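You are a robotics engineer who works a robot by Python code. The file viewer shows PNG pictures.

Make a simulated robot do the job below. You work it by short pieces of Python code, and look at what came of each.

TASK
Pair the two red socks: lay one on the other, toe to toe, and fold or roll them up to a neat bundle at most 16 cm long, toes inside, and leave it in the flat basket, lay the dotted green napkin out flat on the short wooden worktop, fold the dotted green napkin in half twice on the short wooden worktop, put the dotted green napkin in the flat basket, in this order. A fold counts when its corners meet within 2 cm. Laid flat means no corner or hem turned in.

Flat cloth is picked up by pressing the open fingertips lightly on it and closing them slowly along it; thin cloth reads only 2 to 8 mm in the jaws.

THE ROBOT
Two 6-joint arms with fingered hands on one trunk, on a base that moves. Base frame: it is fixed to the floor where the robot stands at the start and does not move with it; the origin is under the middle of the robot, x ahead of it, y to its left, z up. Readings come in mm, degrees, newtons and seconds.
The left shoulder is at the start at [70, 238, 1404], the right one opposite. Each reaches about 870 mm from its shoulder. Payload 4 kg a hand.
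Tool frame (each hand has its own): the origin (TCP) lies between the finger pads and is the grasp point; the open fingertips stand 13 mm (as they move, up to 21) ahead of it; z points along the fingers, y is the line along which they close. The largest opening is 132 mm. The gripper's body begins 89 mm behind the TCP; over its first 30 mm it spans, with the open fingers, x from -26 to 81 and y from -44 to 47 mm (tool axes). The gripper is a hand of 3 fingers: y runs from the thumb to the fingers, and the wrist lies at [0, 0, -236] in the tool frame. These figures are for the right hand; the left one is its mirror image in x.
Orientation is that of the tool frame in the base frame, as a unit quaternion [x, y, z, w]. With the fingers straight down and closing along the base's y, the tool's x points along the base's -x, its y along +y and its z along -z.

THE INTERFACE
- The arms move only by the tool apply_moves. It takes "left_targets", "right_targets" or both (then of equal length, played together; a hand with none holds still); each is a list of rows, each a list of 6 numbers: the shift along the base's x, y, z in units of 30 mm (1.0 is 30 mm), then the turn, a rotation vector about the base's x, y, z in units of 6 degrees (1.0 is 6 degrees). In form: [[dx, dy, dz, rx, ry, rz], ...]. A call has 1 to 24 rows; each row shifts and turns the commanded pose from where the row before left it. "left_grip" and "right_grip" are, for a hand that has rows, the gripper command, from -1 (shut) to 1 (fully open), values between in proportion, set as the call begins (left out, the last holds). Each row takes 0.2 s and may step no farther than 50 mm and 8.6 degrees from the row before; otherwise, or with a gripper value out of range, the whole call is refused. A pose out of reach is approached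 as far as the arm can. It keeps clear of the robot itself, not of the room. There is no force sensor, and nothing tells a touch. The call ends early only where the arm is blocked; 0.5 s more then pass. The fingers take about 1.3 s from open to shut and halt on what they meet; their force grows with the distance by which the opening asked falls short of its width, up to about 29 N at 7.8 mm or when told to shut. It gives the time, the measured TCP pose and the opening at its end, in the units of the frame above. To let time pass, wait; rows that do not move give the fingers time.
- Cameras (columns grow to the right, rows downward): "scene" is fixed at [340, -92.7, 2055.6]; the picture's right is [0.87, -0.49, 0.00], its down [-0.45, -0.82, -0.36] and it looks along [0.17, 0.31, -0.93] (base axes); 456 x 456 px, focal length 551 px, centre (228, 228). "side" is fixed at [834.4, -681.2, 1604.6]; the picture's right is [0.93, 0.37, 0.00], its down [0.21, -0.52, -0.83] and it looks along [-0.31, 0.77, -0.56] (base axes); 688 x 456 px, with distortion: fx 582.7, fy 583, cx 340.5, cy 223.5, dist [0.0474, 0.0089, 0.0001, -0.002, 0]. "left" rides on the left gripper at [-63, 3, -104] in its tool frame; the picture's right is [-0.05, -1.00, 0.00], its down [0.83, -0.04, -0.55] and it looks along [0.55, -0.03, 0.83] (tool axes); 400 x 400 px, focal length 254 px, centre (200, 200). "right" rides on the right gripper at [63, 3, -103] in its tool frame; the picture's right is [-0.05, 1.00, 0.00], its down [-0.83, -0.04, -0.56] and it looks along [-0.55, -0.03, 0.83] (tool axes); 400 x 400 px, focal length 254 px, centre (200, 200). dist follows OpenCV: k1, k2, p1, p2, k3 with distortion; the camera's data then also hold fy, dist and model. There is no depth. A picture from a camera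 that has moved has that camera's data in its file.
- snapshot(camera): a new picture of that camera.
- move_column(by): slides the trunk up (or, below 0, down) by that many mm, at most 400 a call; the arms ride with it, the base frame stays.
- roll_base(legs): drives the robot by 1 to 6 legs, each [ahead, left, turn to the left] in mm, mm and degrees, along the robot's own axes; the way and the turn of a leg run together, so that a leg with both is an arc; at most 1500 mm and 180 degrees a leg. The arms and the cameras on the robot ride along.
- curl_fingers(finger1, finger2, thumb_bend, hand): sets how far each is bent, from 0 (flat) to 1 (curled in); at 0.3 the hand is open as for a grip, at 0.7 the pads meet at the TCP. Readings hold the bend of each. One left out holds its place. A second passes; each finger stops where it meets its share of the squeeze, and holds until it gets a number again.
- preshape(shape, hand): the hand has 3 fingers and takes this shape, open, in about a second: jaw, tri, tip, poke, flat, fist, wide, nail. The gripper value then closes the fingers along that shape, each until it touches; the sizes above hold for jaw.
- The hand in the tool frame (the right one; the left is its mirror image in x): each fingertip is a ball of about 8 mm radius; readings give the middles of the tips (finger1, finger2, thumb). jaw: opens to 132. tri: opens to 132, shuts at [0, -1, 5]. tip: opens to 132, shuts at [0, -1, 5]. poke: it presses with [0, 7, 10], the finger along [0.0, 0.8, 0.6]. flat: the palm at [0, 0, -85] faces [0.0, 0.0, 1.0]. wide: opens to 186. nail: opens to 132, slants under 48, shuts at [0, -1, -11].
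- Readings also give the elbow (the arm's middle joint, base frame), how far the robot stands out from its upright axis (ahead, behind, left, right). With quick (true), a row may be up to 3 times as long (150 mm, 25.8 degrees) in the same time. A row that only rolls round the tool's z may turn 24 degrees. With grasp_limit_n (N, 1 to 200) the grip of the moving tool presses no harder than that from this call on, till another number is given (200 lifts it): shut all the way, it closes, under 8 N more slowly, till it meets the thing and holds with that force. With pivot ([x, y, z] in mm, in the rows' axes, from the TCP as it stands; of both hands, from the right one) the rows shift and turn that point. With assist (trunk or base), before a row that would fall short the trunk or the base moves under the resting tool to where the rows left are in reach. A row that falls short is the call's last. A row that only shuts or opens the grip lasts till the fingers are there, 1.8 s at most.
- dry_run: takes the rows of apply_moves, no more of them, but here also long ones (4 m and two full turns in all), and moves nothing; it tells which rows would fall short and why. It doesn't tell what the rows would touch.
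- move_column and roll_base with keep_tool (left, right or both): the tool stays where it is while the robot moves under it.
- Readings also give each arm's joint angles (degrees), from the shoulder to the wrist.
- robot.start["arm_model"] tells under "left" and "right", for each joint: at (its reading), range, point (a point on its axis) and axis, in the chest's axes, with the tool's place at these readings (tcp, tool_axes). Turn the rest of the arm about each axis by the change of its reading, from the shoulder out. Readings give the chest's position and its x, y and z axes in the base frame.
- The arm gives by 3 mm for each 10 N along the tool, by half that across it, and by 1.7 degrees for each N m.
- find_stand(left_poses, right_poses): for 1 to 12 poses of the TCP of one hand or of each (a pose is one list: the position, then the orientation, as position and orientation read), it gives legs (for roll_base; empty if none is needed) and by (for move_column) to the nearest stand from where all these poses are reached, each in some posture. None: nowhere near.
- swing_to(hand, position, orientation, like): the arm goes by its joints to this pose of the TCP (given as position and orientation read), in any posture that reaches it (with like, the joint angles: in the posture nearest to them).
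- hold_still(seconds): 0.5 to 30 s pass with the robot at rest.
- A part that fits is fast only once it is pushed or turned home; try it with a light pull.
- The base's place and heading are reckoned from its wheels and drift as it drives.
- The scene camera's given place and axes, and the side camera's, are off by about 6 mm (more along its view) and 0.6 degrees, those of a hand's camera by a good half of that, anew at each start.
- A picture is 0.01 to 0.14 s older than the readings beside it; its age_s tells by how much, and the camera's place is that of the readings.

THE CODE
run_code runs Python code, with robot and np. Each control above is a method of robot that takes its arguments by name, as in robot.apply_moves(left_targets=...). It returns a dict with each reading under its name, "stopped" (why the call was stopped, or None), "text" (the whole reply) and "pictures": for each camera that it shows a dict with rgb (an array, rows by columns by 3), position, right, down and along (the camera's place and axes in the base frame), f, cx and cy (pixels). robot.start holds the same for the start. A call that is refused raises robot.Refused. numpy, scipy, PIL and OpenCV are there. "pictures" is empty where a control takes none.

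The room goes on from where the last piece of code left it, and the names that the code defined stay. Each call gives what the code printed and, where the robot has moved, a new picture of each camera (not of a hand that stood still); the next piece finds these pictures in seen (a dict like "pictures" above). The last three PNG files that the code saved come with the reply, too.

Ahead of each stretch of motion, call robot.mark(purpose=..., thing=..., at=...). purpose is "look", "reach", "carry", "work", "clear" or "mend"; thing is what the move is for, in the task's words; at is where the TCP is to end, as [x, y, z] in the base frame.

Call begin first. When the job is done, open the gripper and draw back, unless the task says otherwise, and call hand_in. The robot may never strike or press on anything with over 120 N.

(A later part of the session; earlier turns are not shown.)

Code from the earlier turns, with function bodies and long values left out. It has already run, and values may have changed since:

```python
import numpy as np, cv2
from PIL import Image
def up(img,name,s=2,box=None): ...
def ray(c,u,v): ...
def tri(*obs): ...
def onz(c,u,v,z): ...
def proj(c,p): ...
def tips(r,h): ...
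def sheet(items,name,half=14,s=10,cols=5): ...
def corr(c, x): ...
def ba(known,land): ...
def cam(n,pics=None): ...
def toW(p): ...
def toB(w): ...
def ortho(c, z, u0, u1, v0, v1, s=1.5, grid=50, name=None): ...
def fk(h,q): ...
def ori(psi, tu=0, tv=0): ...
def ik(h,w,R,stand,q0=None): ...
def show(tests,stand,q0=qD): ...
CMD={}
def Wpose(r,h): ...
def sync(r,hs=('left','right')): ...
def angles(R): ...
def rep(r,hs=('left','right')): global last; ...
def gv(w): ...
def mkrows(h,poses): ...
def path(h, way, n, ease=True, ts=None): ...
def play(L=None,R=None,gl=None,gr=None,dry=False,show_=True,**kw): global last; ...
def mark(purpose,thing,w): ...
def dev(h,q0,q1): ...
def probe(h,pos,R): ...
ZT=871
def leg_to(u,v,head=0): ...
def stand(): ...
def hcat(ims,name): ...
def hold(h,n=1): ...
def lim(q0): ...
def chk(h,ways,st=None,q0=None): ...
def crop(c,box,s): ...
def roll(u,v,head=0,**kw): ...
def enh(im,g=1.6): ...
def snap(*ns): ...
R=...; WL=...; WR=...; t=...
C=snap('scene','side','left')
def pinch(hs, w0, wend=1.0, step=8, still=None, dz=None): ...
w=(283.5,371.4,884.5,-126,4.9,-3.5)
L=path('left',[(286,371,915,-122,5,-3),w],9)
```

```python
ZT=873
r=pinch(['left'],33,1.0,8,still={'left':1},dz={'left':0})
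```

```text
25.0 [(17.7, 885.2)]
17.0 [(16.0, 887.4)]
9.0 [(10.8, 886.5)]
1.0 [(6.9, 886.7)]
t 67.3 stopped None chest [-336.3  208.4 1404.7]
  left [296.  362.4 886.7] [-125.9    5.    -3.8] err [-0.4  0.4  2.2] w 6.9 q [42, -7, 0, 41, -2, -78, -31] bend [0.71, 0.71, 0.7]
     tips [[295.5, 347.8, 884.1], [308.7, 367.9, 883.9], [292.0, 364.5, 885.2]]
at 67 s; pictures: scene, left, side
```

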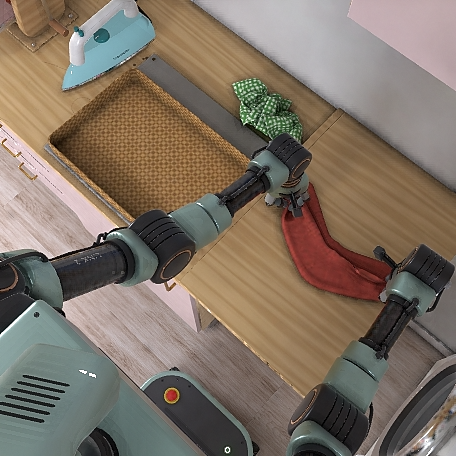

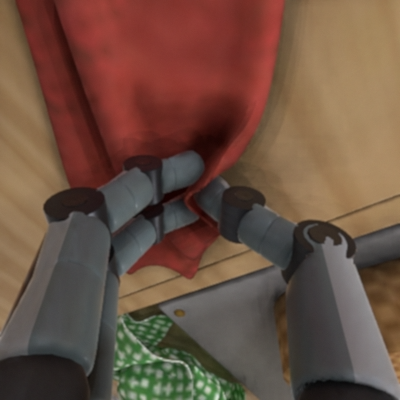

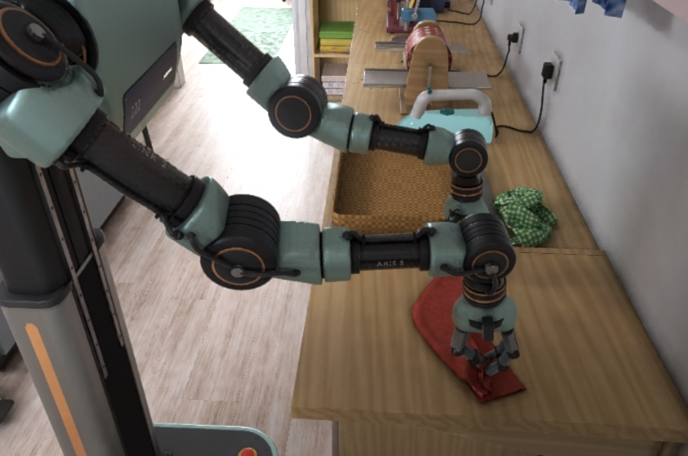

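```python
C0={n:cam(n) for n in ['scene','side','left']}
mark('carry','red sock',(335,366,905))
L=path('left',[(300,362,903,-124,6,-2),(322,365,910,-121,9,-1)],6)
R=path('right',[(298,71,910,-90,8,4)],6)
r=play(L,R)
C=snap('scene','side','left')
im=Image.new('RGB',(1275,1500));im.paste(enh(ortho(C0['scene'],ZT+4,150,450,-30,480,2.5),1.4),(0,0));im.paste(enh(ortho(C['scene'],ZT+4,150,450,-30,480,2.5),1.4),(0,750));im.save('b.png')
hcat([enh(ortho(C0['left'],ZT+6,200,430,250,480,3),1.4),enh(ortho(C['left'],ZT+6,200,430,250,480,3),1.4)],'a.png')
```

```text
t 69.0 stopped None chest [-335.7  208.6 1404.7]
  left [320.9 364.5 910.3] [-121.     8.8   -1.2] err [-1.1 -0.5  0.3] w 6.2 q [44, -8, 0, 42, -6, -77, -25] bend [0.71, 0.71, 0.7]
     tips [[321.9, 350.1, 907.2], [333.2, 371.2, 908.5], [316.8, 366.4, 908.6]]
  right [299.7  70.  911.1] [-89.7   8.    3.9] err [ 1.7 -1.   1.1] w 5.0 q [37, -8, 0, 54, -4, -82, 5] bend [0.71, 0.71, 0.71]
     tips [[306.6, 82.2, 910.5], [307.5, 58.7, 907.7], [294.6, 69.4, 909.0]]
at 69 s; pictures: scene, right, left, side, b.png, a.png
```

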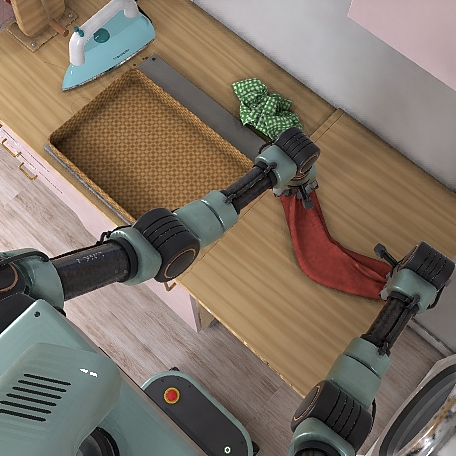

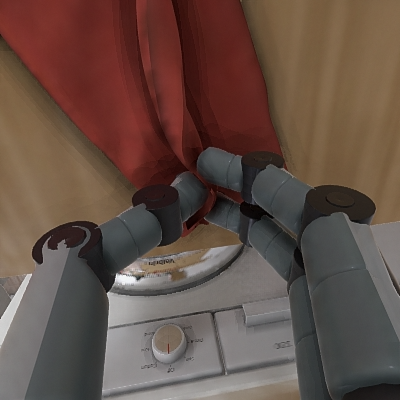

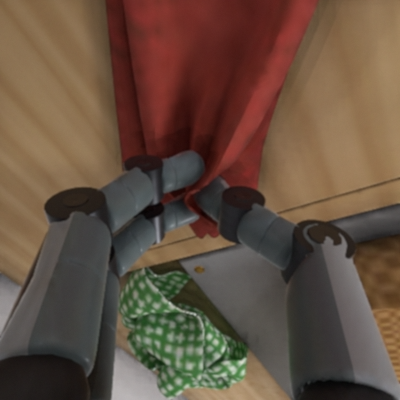

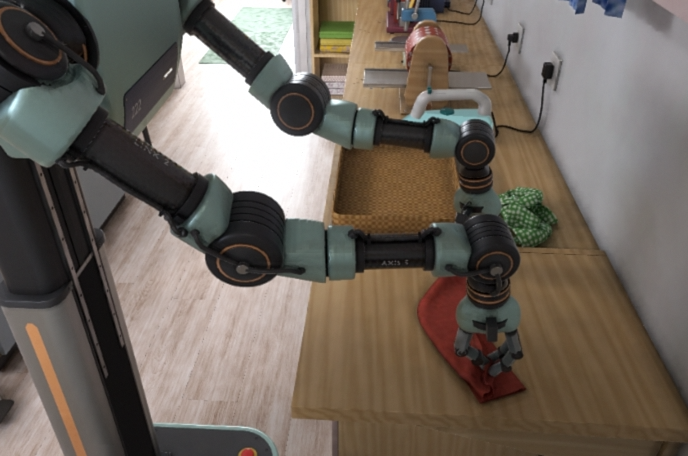

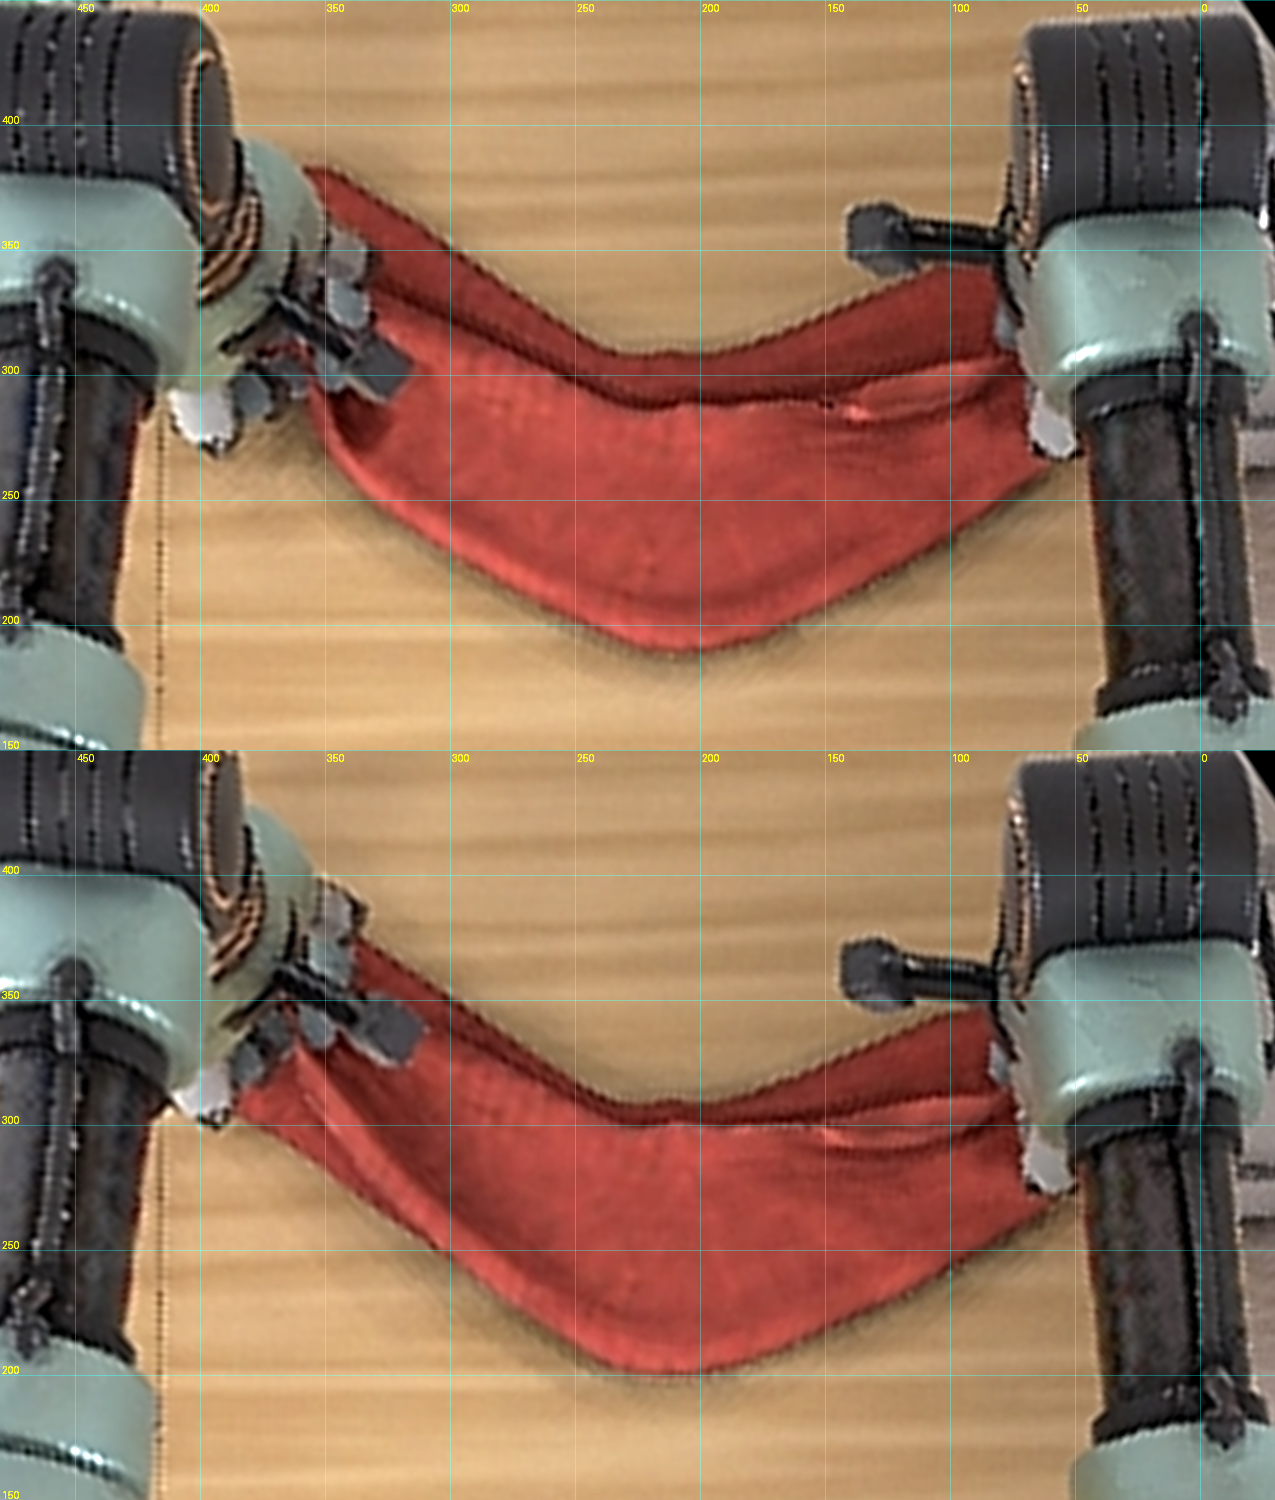

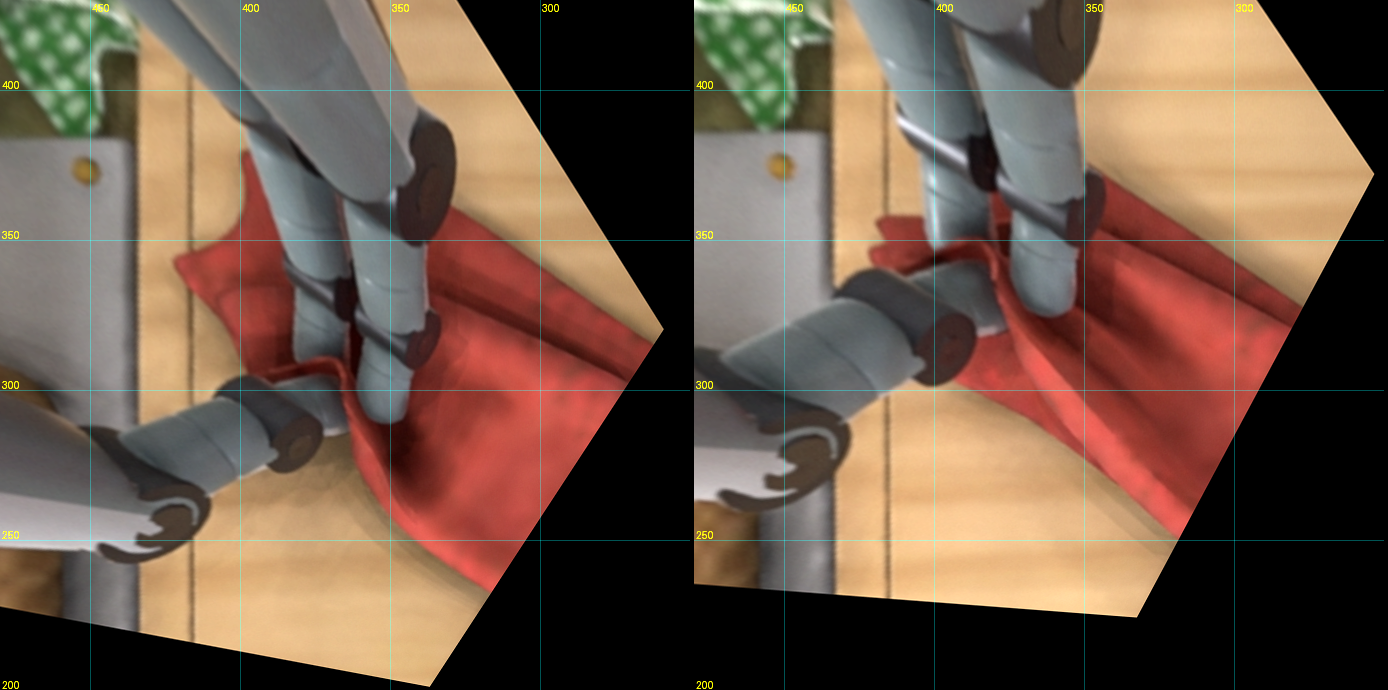

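```python
mark('carry','red sock',(336,367,902))
L=path('left',[(332,366,908,-120,10,-1),(337,367,903,-120,10,-1)],5)
R=path('right',[(310,72,908,-90,8,3),(314,72,903,-90,8,2)],5)
r=play(L,R,show_=False)
mark('clear','red sock',(340,385,990))
r=play(hold('left',2),hold('right',2),gl=26,gr=26,show_=False)
L=path('left',[(335,370,935,-118,11,-1),(330,385,985,-105,12,0)],7)
R=path('right',[(318,70,935,-90,8,2),(315,45,985,-90,10,0)],7)
r=play(L,R,gl=40,gr=40)
C=snap('scene','side','left','right')
enh(ortho(C['scene'],ZT+6,150,450,-30,480,2.5),1.4).save('b.png')
hcat([enh(ortho(C['left'],ZT+6,200,430,250,480,3),1.4),enh(ortho(C['right'],ZT+6,200,430,-30,200,3),1.4)],'a.png')
```

```text
t 74.9 stopped None chest [-335.7  208.4 1404.7]
  left [328.5 385.4 985.4] [-105.    11.9   -0.2] err [-1.5  0.4  0.4] w 39.9 q [42, -8, 0, 59, -6, -89, -12] bend [0.58, 0.58, 0.58]
     tips [[353.3, 366.9, 984.8], [359.6, 388.6, 986.1], [301.5, 393.1, 976.5]]
  right [315.7  44.2 985.4] [-89.8  10.1   0.3] err [ 0.7 -0.8  0.4] w 39.8 q [40, -8, 0, 64, -7, -93, 4] bend [0.58, 0.58, 0.58]
     tips [[344.0, 55.6, 984.1], [344.6, 31.7, 985.6], [287.7, 44.1, 976.0]]
at 75 s; pictures: scene, right, left, side, b.png, a.png
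```

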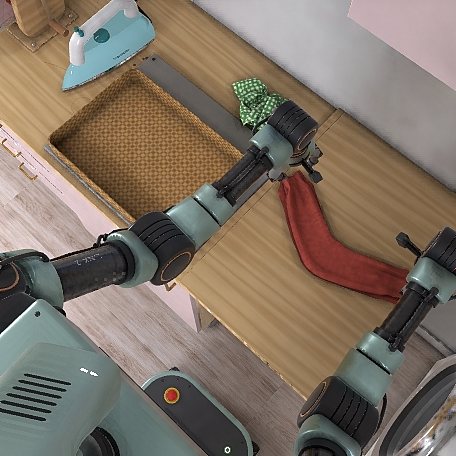

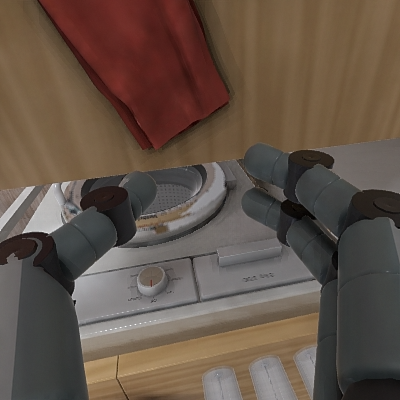

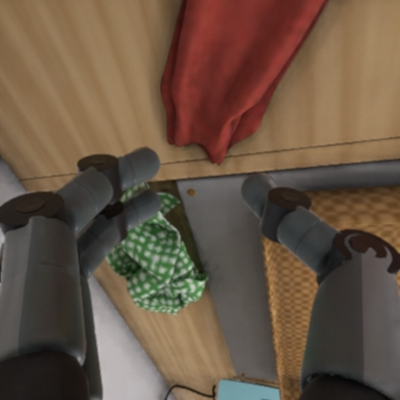

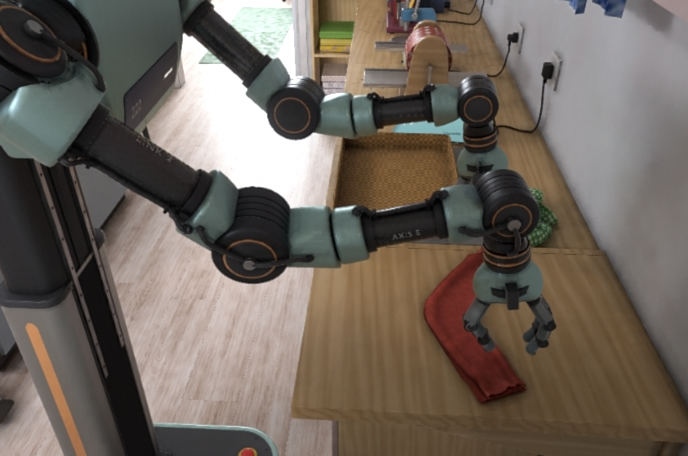

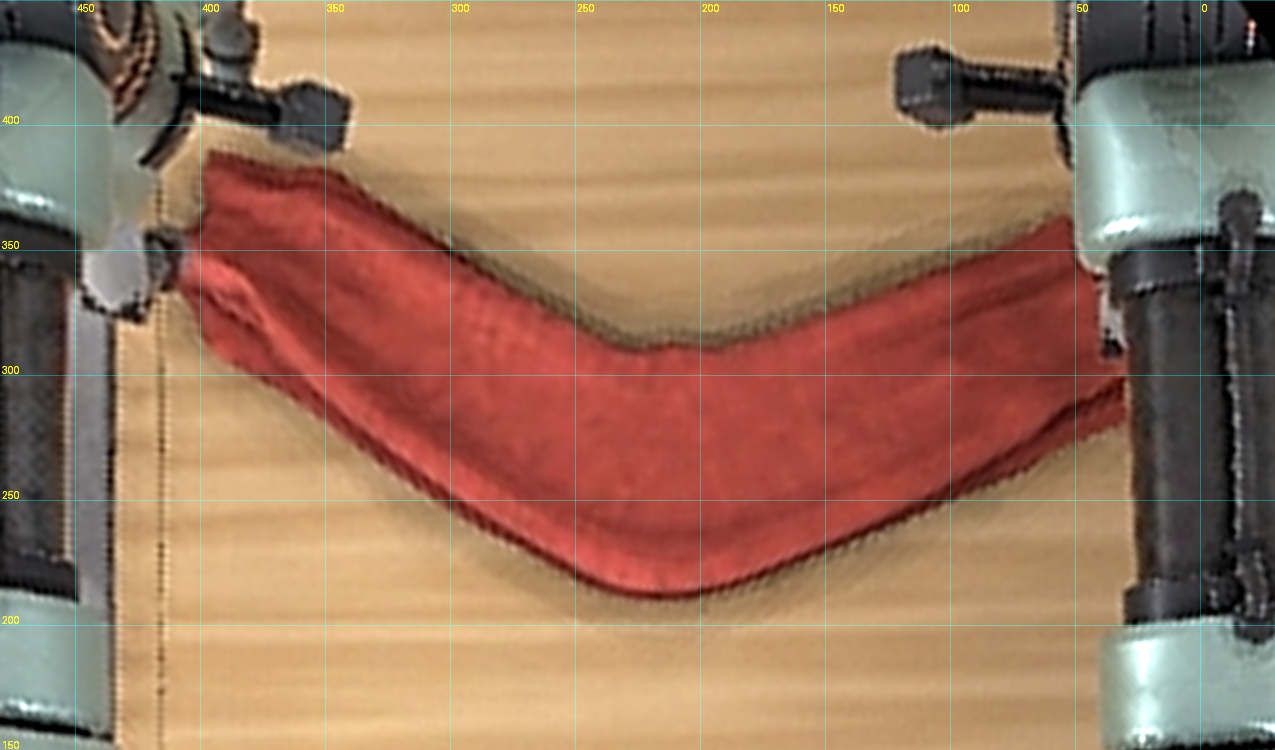

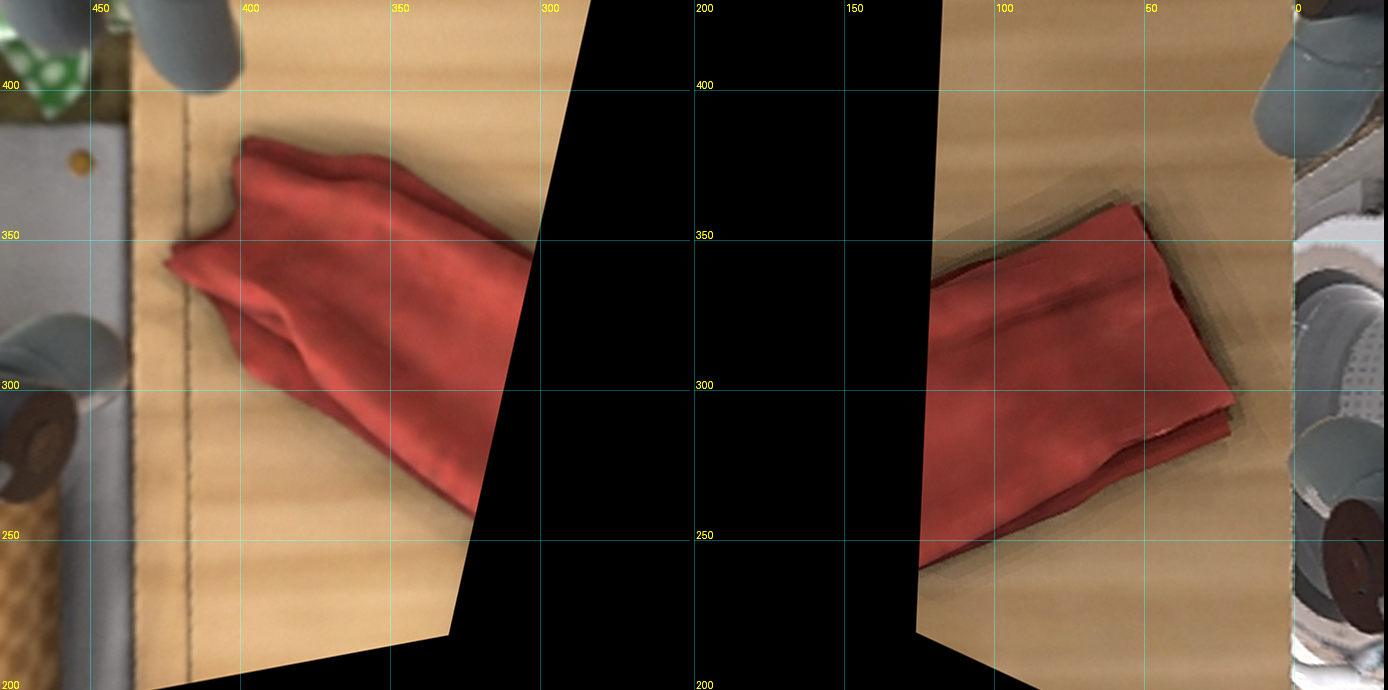

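```python
st=stand()[0];S3=np.array([-255,500,1364.]);off=S3-st;print(st,off)
wl=np.array([385,660,1015,-180,14,-4.]);wr=np.array([352,396,955,-215,0,2.])
chk('left',[wl],S3);chk('right',[wr,(349.5,391.7,885,-215,-2.3,-3.3),(310,290,1000,-200,0,0),(262,170,905,-190,0,8),(322,50,885,-158,-1.5,3.7)],S3)
a=wl.copy();a[:3]-=off;b=wr.copy();b[:3]-=off
L=path('left',[a],20);R=path('right',[b],20)
t=play(L,R,dry=True)
```

```text
[-340.3  207.6 1404.7] [ 85.3 292.4 -40.7]
  left [ 385.  660. 1015. -180.   14.   -4.] [  38.   -8.    0.   78.   -4. -102.  -87.] err 0.0 roll margin 6.5 elbow [  31.  690. 1133.]
  right [ 352.  396.  955. -215.    0.    2.] [  42.  -14.    0.   60.   -9. -102.  133.] err 0.0 roll margin 1.5 elbow [  41.  342. 1153.]
  right (349.5, 391.7, 885, -215, -2.3, -3.3) [ 45. -14.   0.  42. -13. -90. 136.] err 0.0 roll margin 2.5 elbow [  52.  342. 1165.]
  right (310, 290, 1000, -200, 0, 0) [  33.   -4.    0.   84.   -4. -115.  110.] err 10.6 roll margin 9.3 elbow [  12.  286. 1114.]
  right (262, 170, 905, -190, 0, 8) [  21.   19.    0.   82.   26. -104.   99.] err 0.0 roll margin 27.9 elbow [ -50.  160. 1092.]
  right (322, 50, 885, -158, -1.5, 3.7) [ 42.  23.   0.  43.  20. -90.  51.] err 0.0 roll margin 39.4 elbow [  31.  135. 1165.]
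every row is in reach
left fingertips at the last pose, as now bent (base frame): [[719.0, 256.0, 1050.0], [741.0, 263.0, 1056.0], [713.0, 314.0, 1050.0]]
right fingertips at the last pose, as now bent (base frame): [[774.0, -5.0, 990.0], [751.0, 2.0, 991.0], [779.0, 52.0, 993.0]]
at 75 s; pictures: scene, side
```

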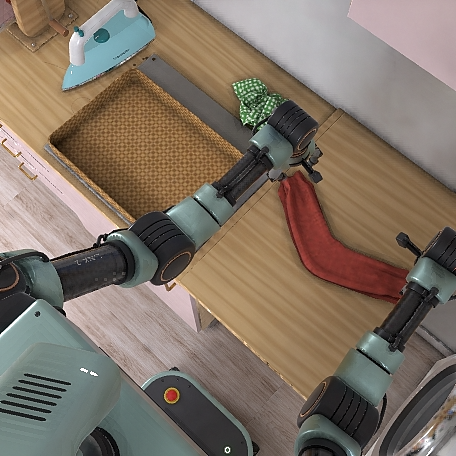

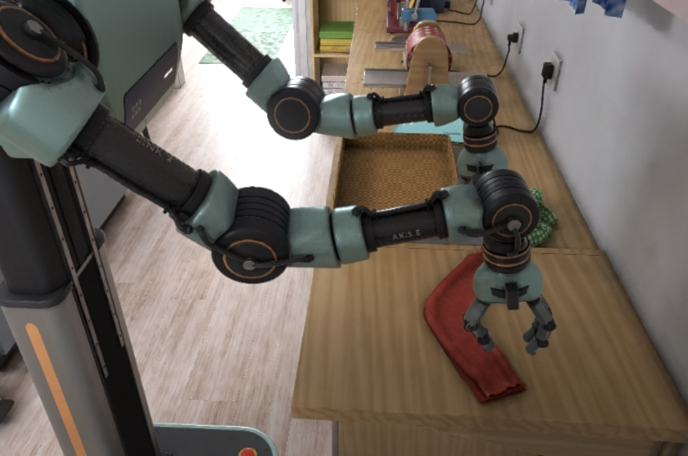

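```python
mark('reach','red socks',wr)
r=play(L,R,gr=37,show_=False)
r=roll(-255,500)
r=robot.move_column(by=-40);sync(r);rep(r)
C=snap('scene','side','left','right')
hcat([enh(ortho(C['scene'],ZT+6,200,430,250,480,3),1.4),enh(ortho(C['right'],ZT+6,200,430,250,480,3),1.4)],'a.png')
```

```text
t 81.5 stopped None chest [-252.4  500.1 1405.3]
  left [ 380.1  659.9 1057.2] [179.9  13.8  -4.1] err [0. 0. 0.] w 39.9 q [37, -10, 0, 80, -5, -103, -87] bend [0.58, 0.58, 0.58]
     tips [[369.9, 631.4, 1050.9], [391.9, 631.0, 1056.3], [381.3, 689.0, 1052.1]]
  right [350.3 395.1 995.1] [145.2   0.    2.2] err [0. 0. 0.] w 37.6 q [40, -14, 0, 64, -9, -104, 132] bend [0.59, 0.59, 0.59]
     tips [[345.1, 366.7, 989.3], [326.0, 380.7, 989.3], [366.0, 418.0, 991.8]]
stand (array([-254.8,  505.9, 1405.3]), np.float64(0.5999999999999979))
t 82.6 stopped None chest [-252.7  504.  1366. ]
  left [ 381.2  662.3 1017.6] [-180.    13.8   -4.1] err [0. 0. 0.] w 39.9 q [37, -10, 0, 80, -5, -103, -87] bend [0.58, 0.58, 0.58]
     tips [[371.1, 633.8, 1011.3], [393.0, 633.4, 1016.7], [382.3, 691.3, 1012.5]]
  right [351.4 397.8 956.1] [145.3  -0.1   1.9] err [0. 0. 0.] w 37.6 q [40, -14, 0, 64, -9, -104, 132] bend [0.59, 0.59, 0.59]
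     tips [[346.3, 369.3, 950.4], [327.2, 383.4, 950.4], [367.1, 420.7, 952.7]]
at 83 s; pictures: scene, right, left, side, a.png
```

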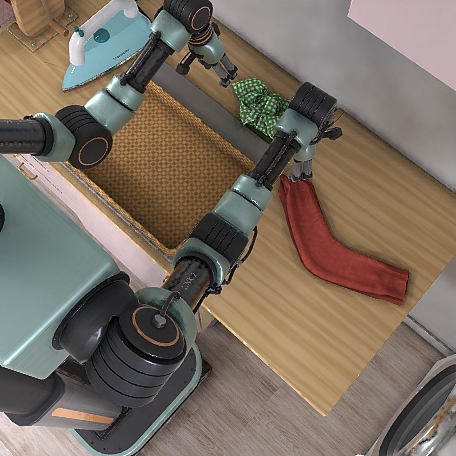

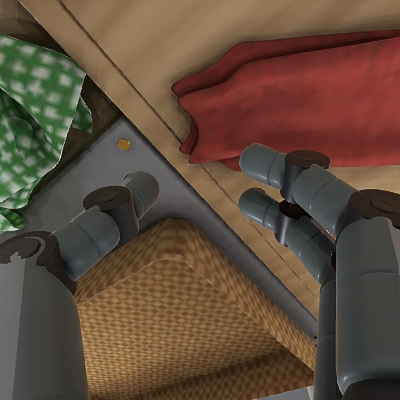

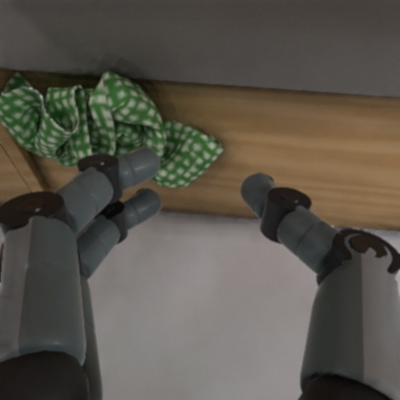

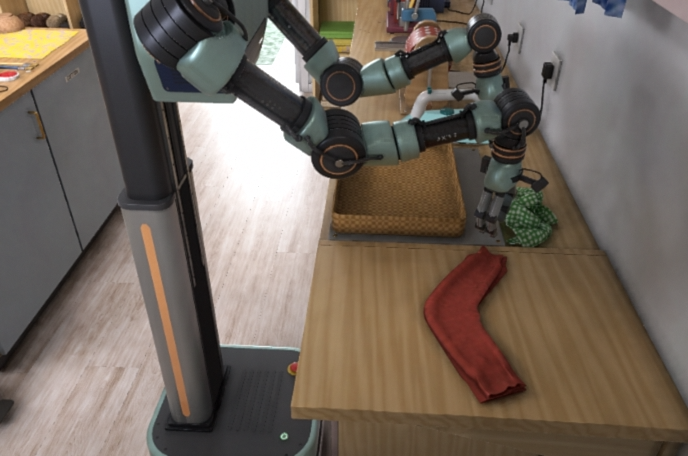

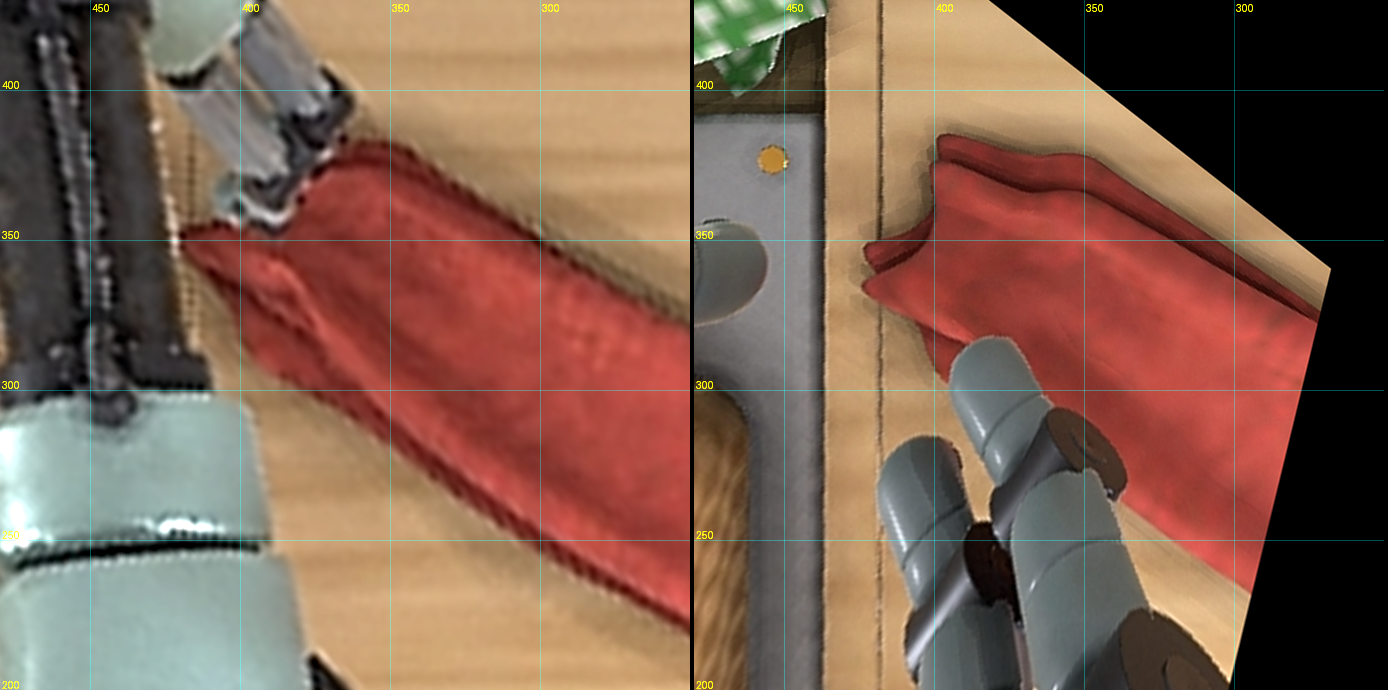

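```python
PN0={'left':C['left']}
w=(349,391,885,-215,-2.3,-3.3)
mark('reach','red socks',w)
R=path('right',[(349.5,392,915,-215,-2,-2.5),w],7)
t=play(None,R,dry=True)
r=play(None,R,gr=39)
```

```text
every row is in reach
right fingertips at the last pose, as now bent (base frame): [[764.0, 295.0, 881.0], [741.0, 302.0, 881.0], [768.0, 350.0, 878.0]]
t 84.4 stopped None chest [-254.5  505.  1364.9]
  right [349.1 394.2 887.7] [144.8  -2.1  -3. ] err [0.1 3.2 2.7] w 38.8 q [42, -14, 0, 48, -13, -93, 135] bend [0.58, 0.58, 0.59]
     tips [[343.6, 364.6, 884.9], [322.5, 378.1, 884.4], [364.6, 415.7, 882.5]]
at 84 s; pictures: scene, right, side
```

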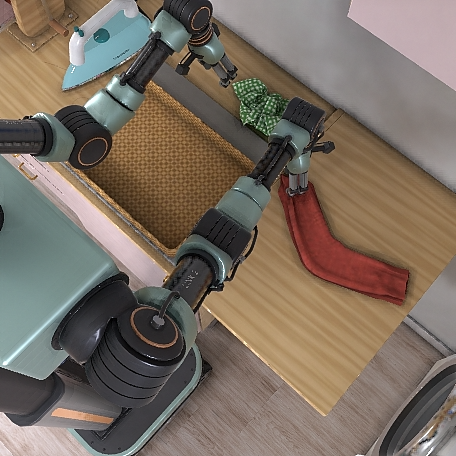

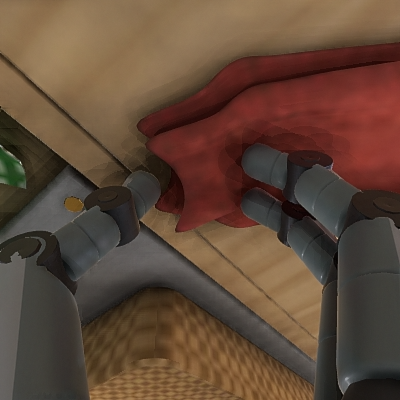

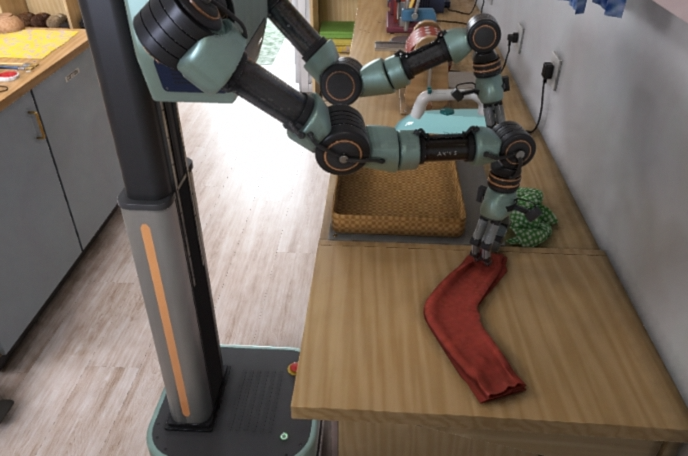

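```python
r=pinch(['right'],39,3.0,9,still={'right':1})
C=snap('right');enh(crop(C['right'],(100,80,300,280),4),1.4).save('a.png')
```

```text
30.0 [(33.0, 887.7)]
21.0 [(13.8, 886.8)]
12.0 [(9.0, 887.6)]
3.0 [(6.3, 886.2)]
t 87.2 stopped None chest [-253.6  504.8 1364.9]
  right [338.5 378.6 886.2] [144.8  -2.1  -3. ] err [-0.2  2.3  1.2] w 6.3 q [38, -13, 0, 54, -13, -95, 133] bend [0.71, 0.71, 0.69]
     tips [[344.5, 366.8, 883.6], [325.2, 379.1, 884.1], [343.1, 384.0, 883.5]]
at 87 s; pictures: scene, right, side, a.png
```

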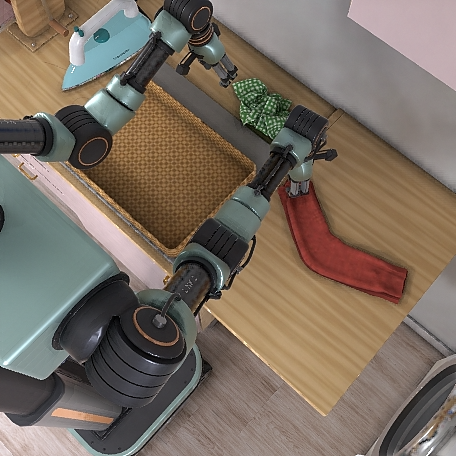

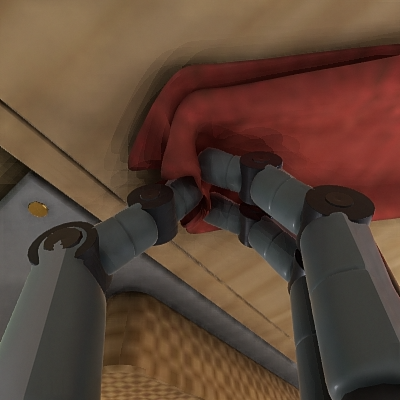

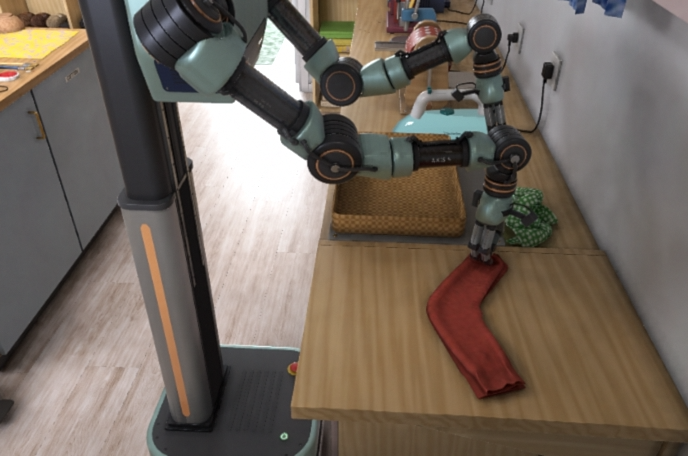

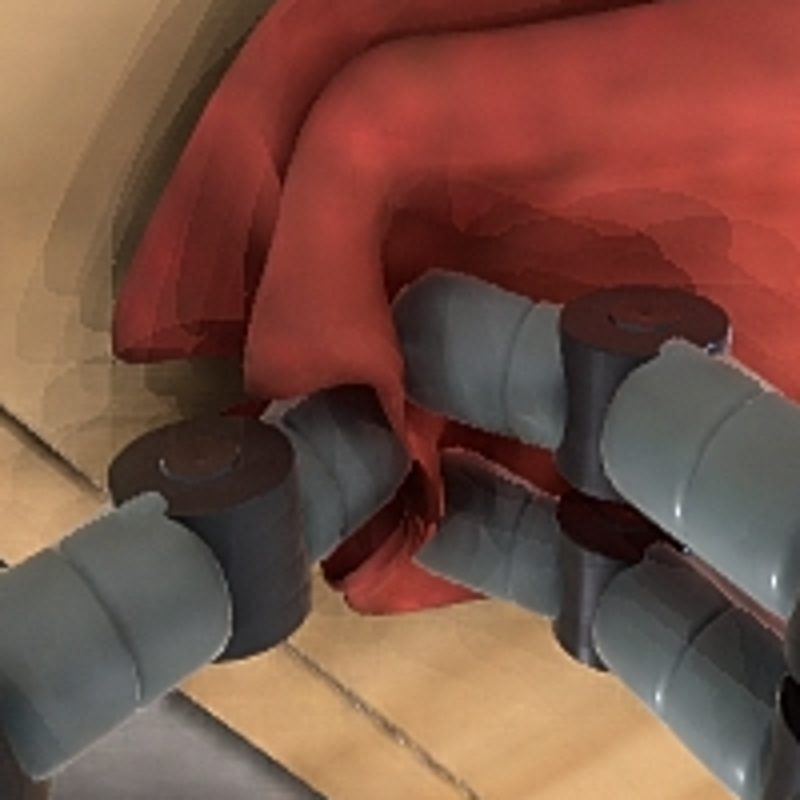

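```python
mark('work','red socks',(330,365,920))
R=path('right',[(336,372,905,-215,-2,-3),(331,365,922,-215,-2,-3)],5)
r=play(None,R)
C=snap('right','side','scene');hcat([enh(crop(C['right'],(100,60,300,260),4),1.4),enh(crop(C['side'],(440,210,540,310),8),1.6)],'a.png')
```

```text
t 88.7 stopped None chest [-253.1  504.8 1364.9]
  right [330.6 365.6 919.9] [144.9  -2.2  -3. ] err [-0.4  0.6 -2.1] w 1.5 q [36, -13, 0, 64, -13, -103, 131] bend [0.7, 0.7, 0.7]
     tips [[335.6, 352.5, 914.2], [314.6, 364.2, 915.4], [334.7, 372.3, 916.8]]
at 89 s; pictures: scene, right, side, a.png
```

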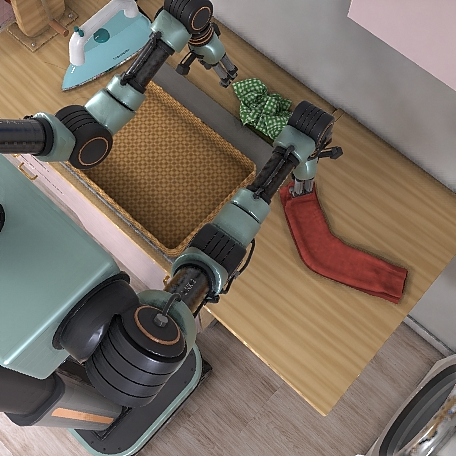

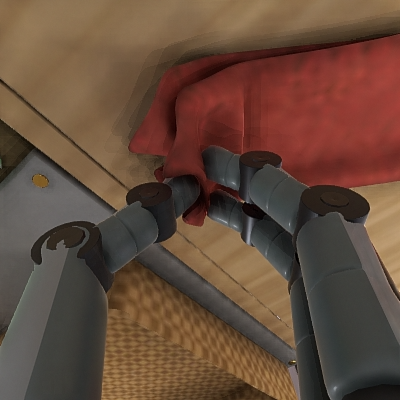

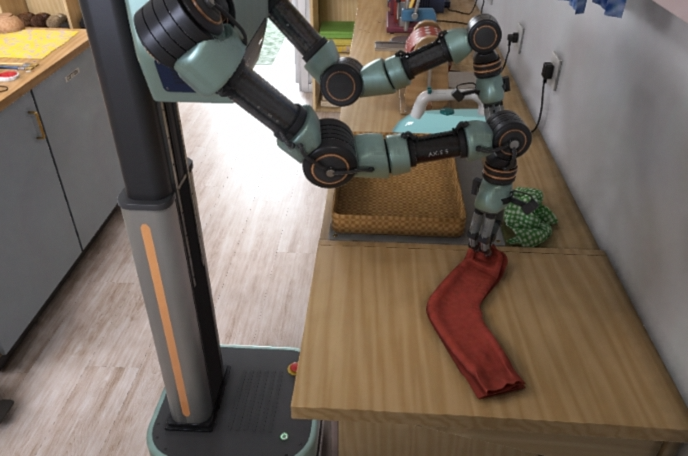

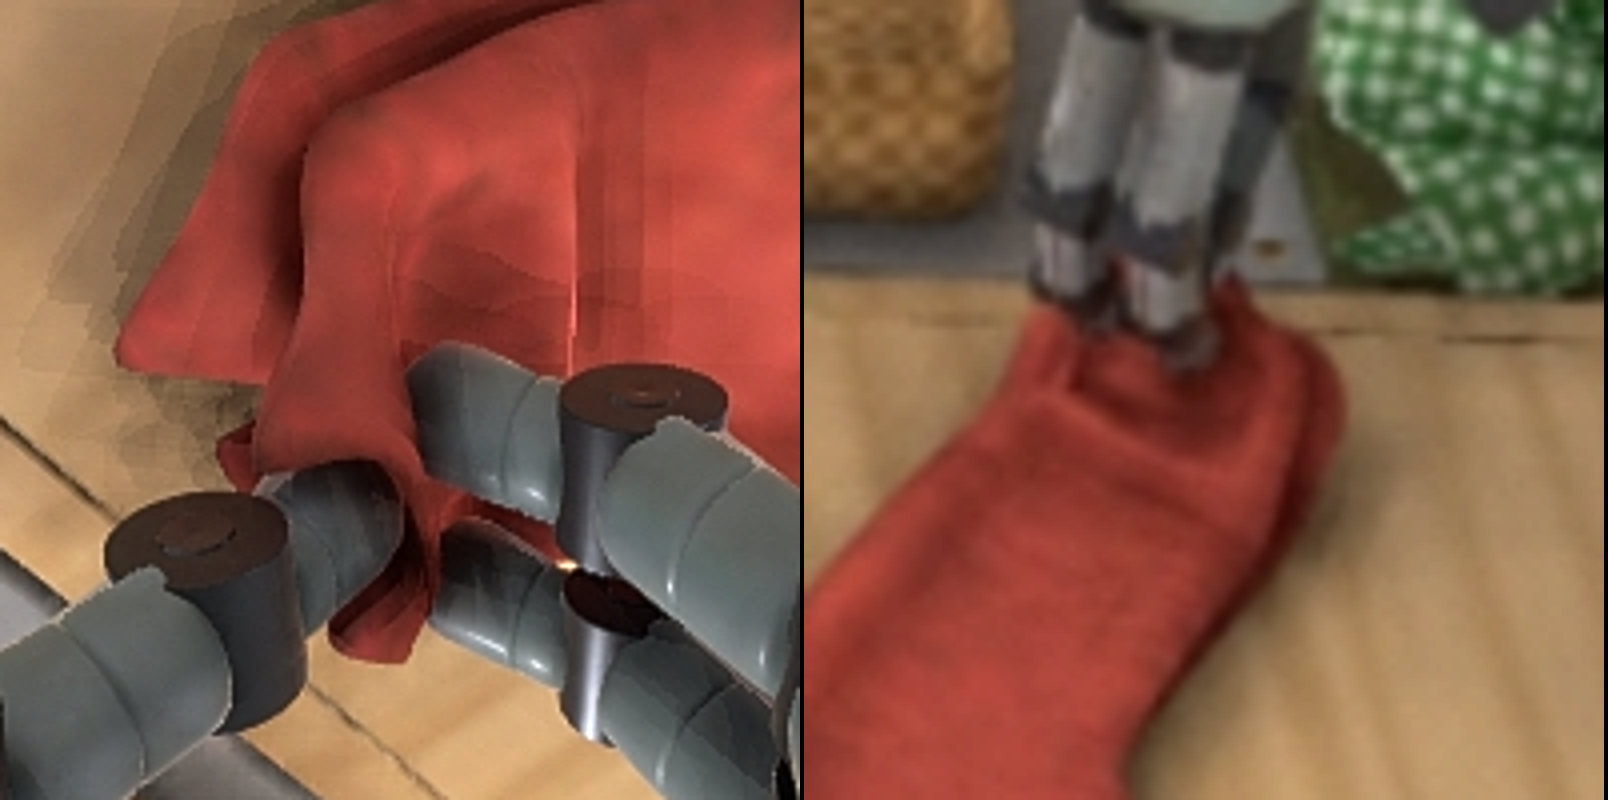

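```python
WR=[(318,340,955,-213,2,3),(296,295,972,-207,5,12),(277,250,960,-200,4,20),(267,215,932,-196,4,26)]
chk('right',WR)
R=path('right',WR,14)
t=play(None,R,dry=True)
if 'every row' in t['text']:
    mark('work','red socks',WR[-1]);r=play(None,R)
    C=snap('right','side','scene')
    enh(ortho(C['scene'],ZT+6,150,450,-30,480,2.5),1.4).save('b.png')
    hcat([enh(crop(C['right'],(0,0,400,400),2),1.3),enh(crop(C['side'],(390,220,550,420),4),1.6)],'a.png')
```

```text
right (318, 340, 955, -213, 2, 3) [  31.   -8.    0.   78.   -4. -108.  126.] err 0.0 roll margin 5.0 elbow [   4.  314. 1111.]
  right (296, 295, 972, -207, 5, 12) [  26.    4.    0.   90.   16. -110.  122.] err 0.0 roll margin 15.0 elbow [ -21.  248. 1091.]
  right (277, 250, 960, -200, 4, 20) [  22.   16.    0.   89.   37. -106.  117.] err 0.0 roll margin 26.1 elbow [ -43.  179. 1092.]
  right (267, 215, 932, -196, 4, 26) [ 19.  24.   0.  83.  50. -99. 108.] err 0.0 roll margin 32.8 elbow [ -61.  139. 1099.]
every row is in reach
right fingertips at the last pose, as now bent (base frame): [[747.0, 126.0, 923.0], [723.0, 125.0, 924.0], [735.0, 141.0, 932.0]]
t 92.9 stopped None chest [-252.9  503.  1364.3]
  right [265.3 216.3 929.9] [163.7   4.   26. ] err [-1.7  1.3 -2.1] w 0.0 q [18, 25, 0, 86, 51, -99, 110] bend [0.7, 0.7, 0.7]
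     tips [[274.8, 208.9, 921.0], [251.2, 213.2, 921.5], [267.9, 225.5, 930.4]]
at 93 s; pictures: scene, right, side, b.png, a.png
```

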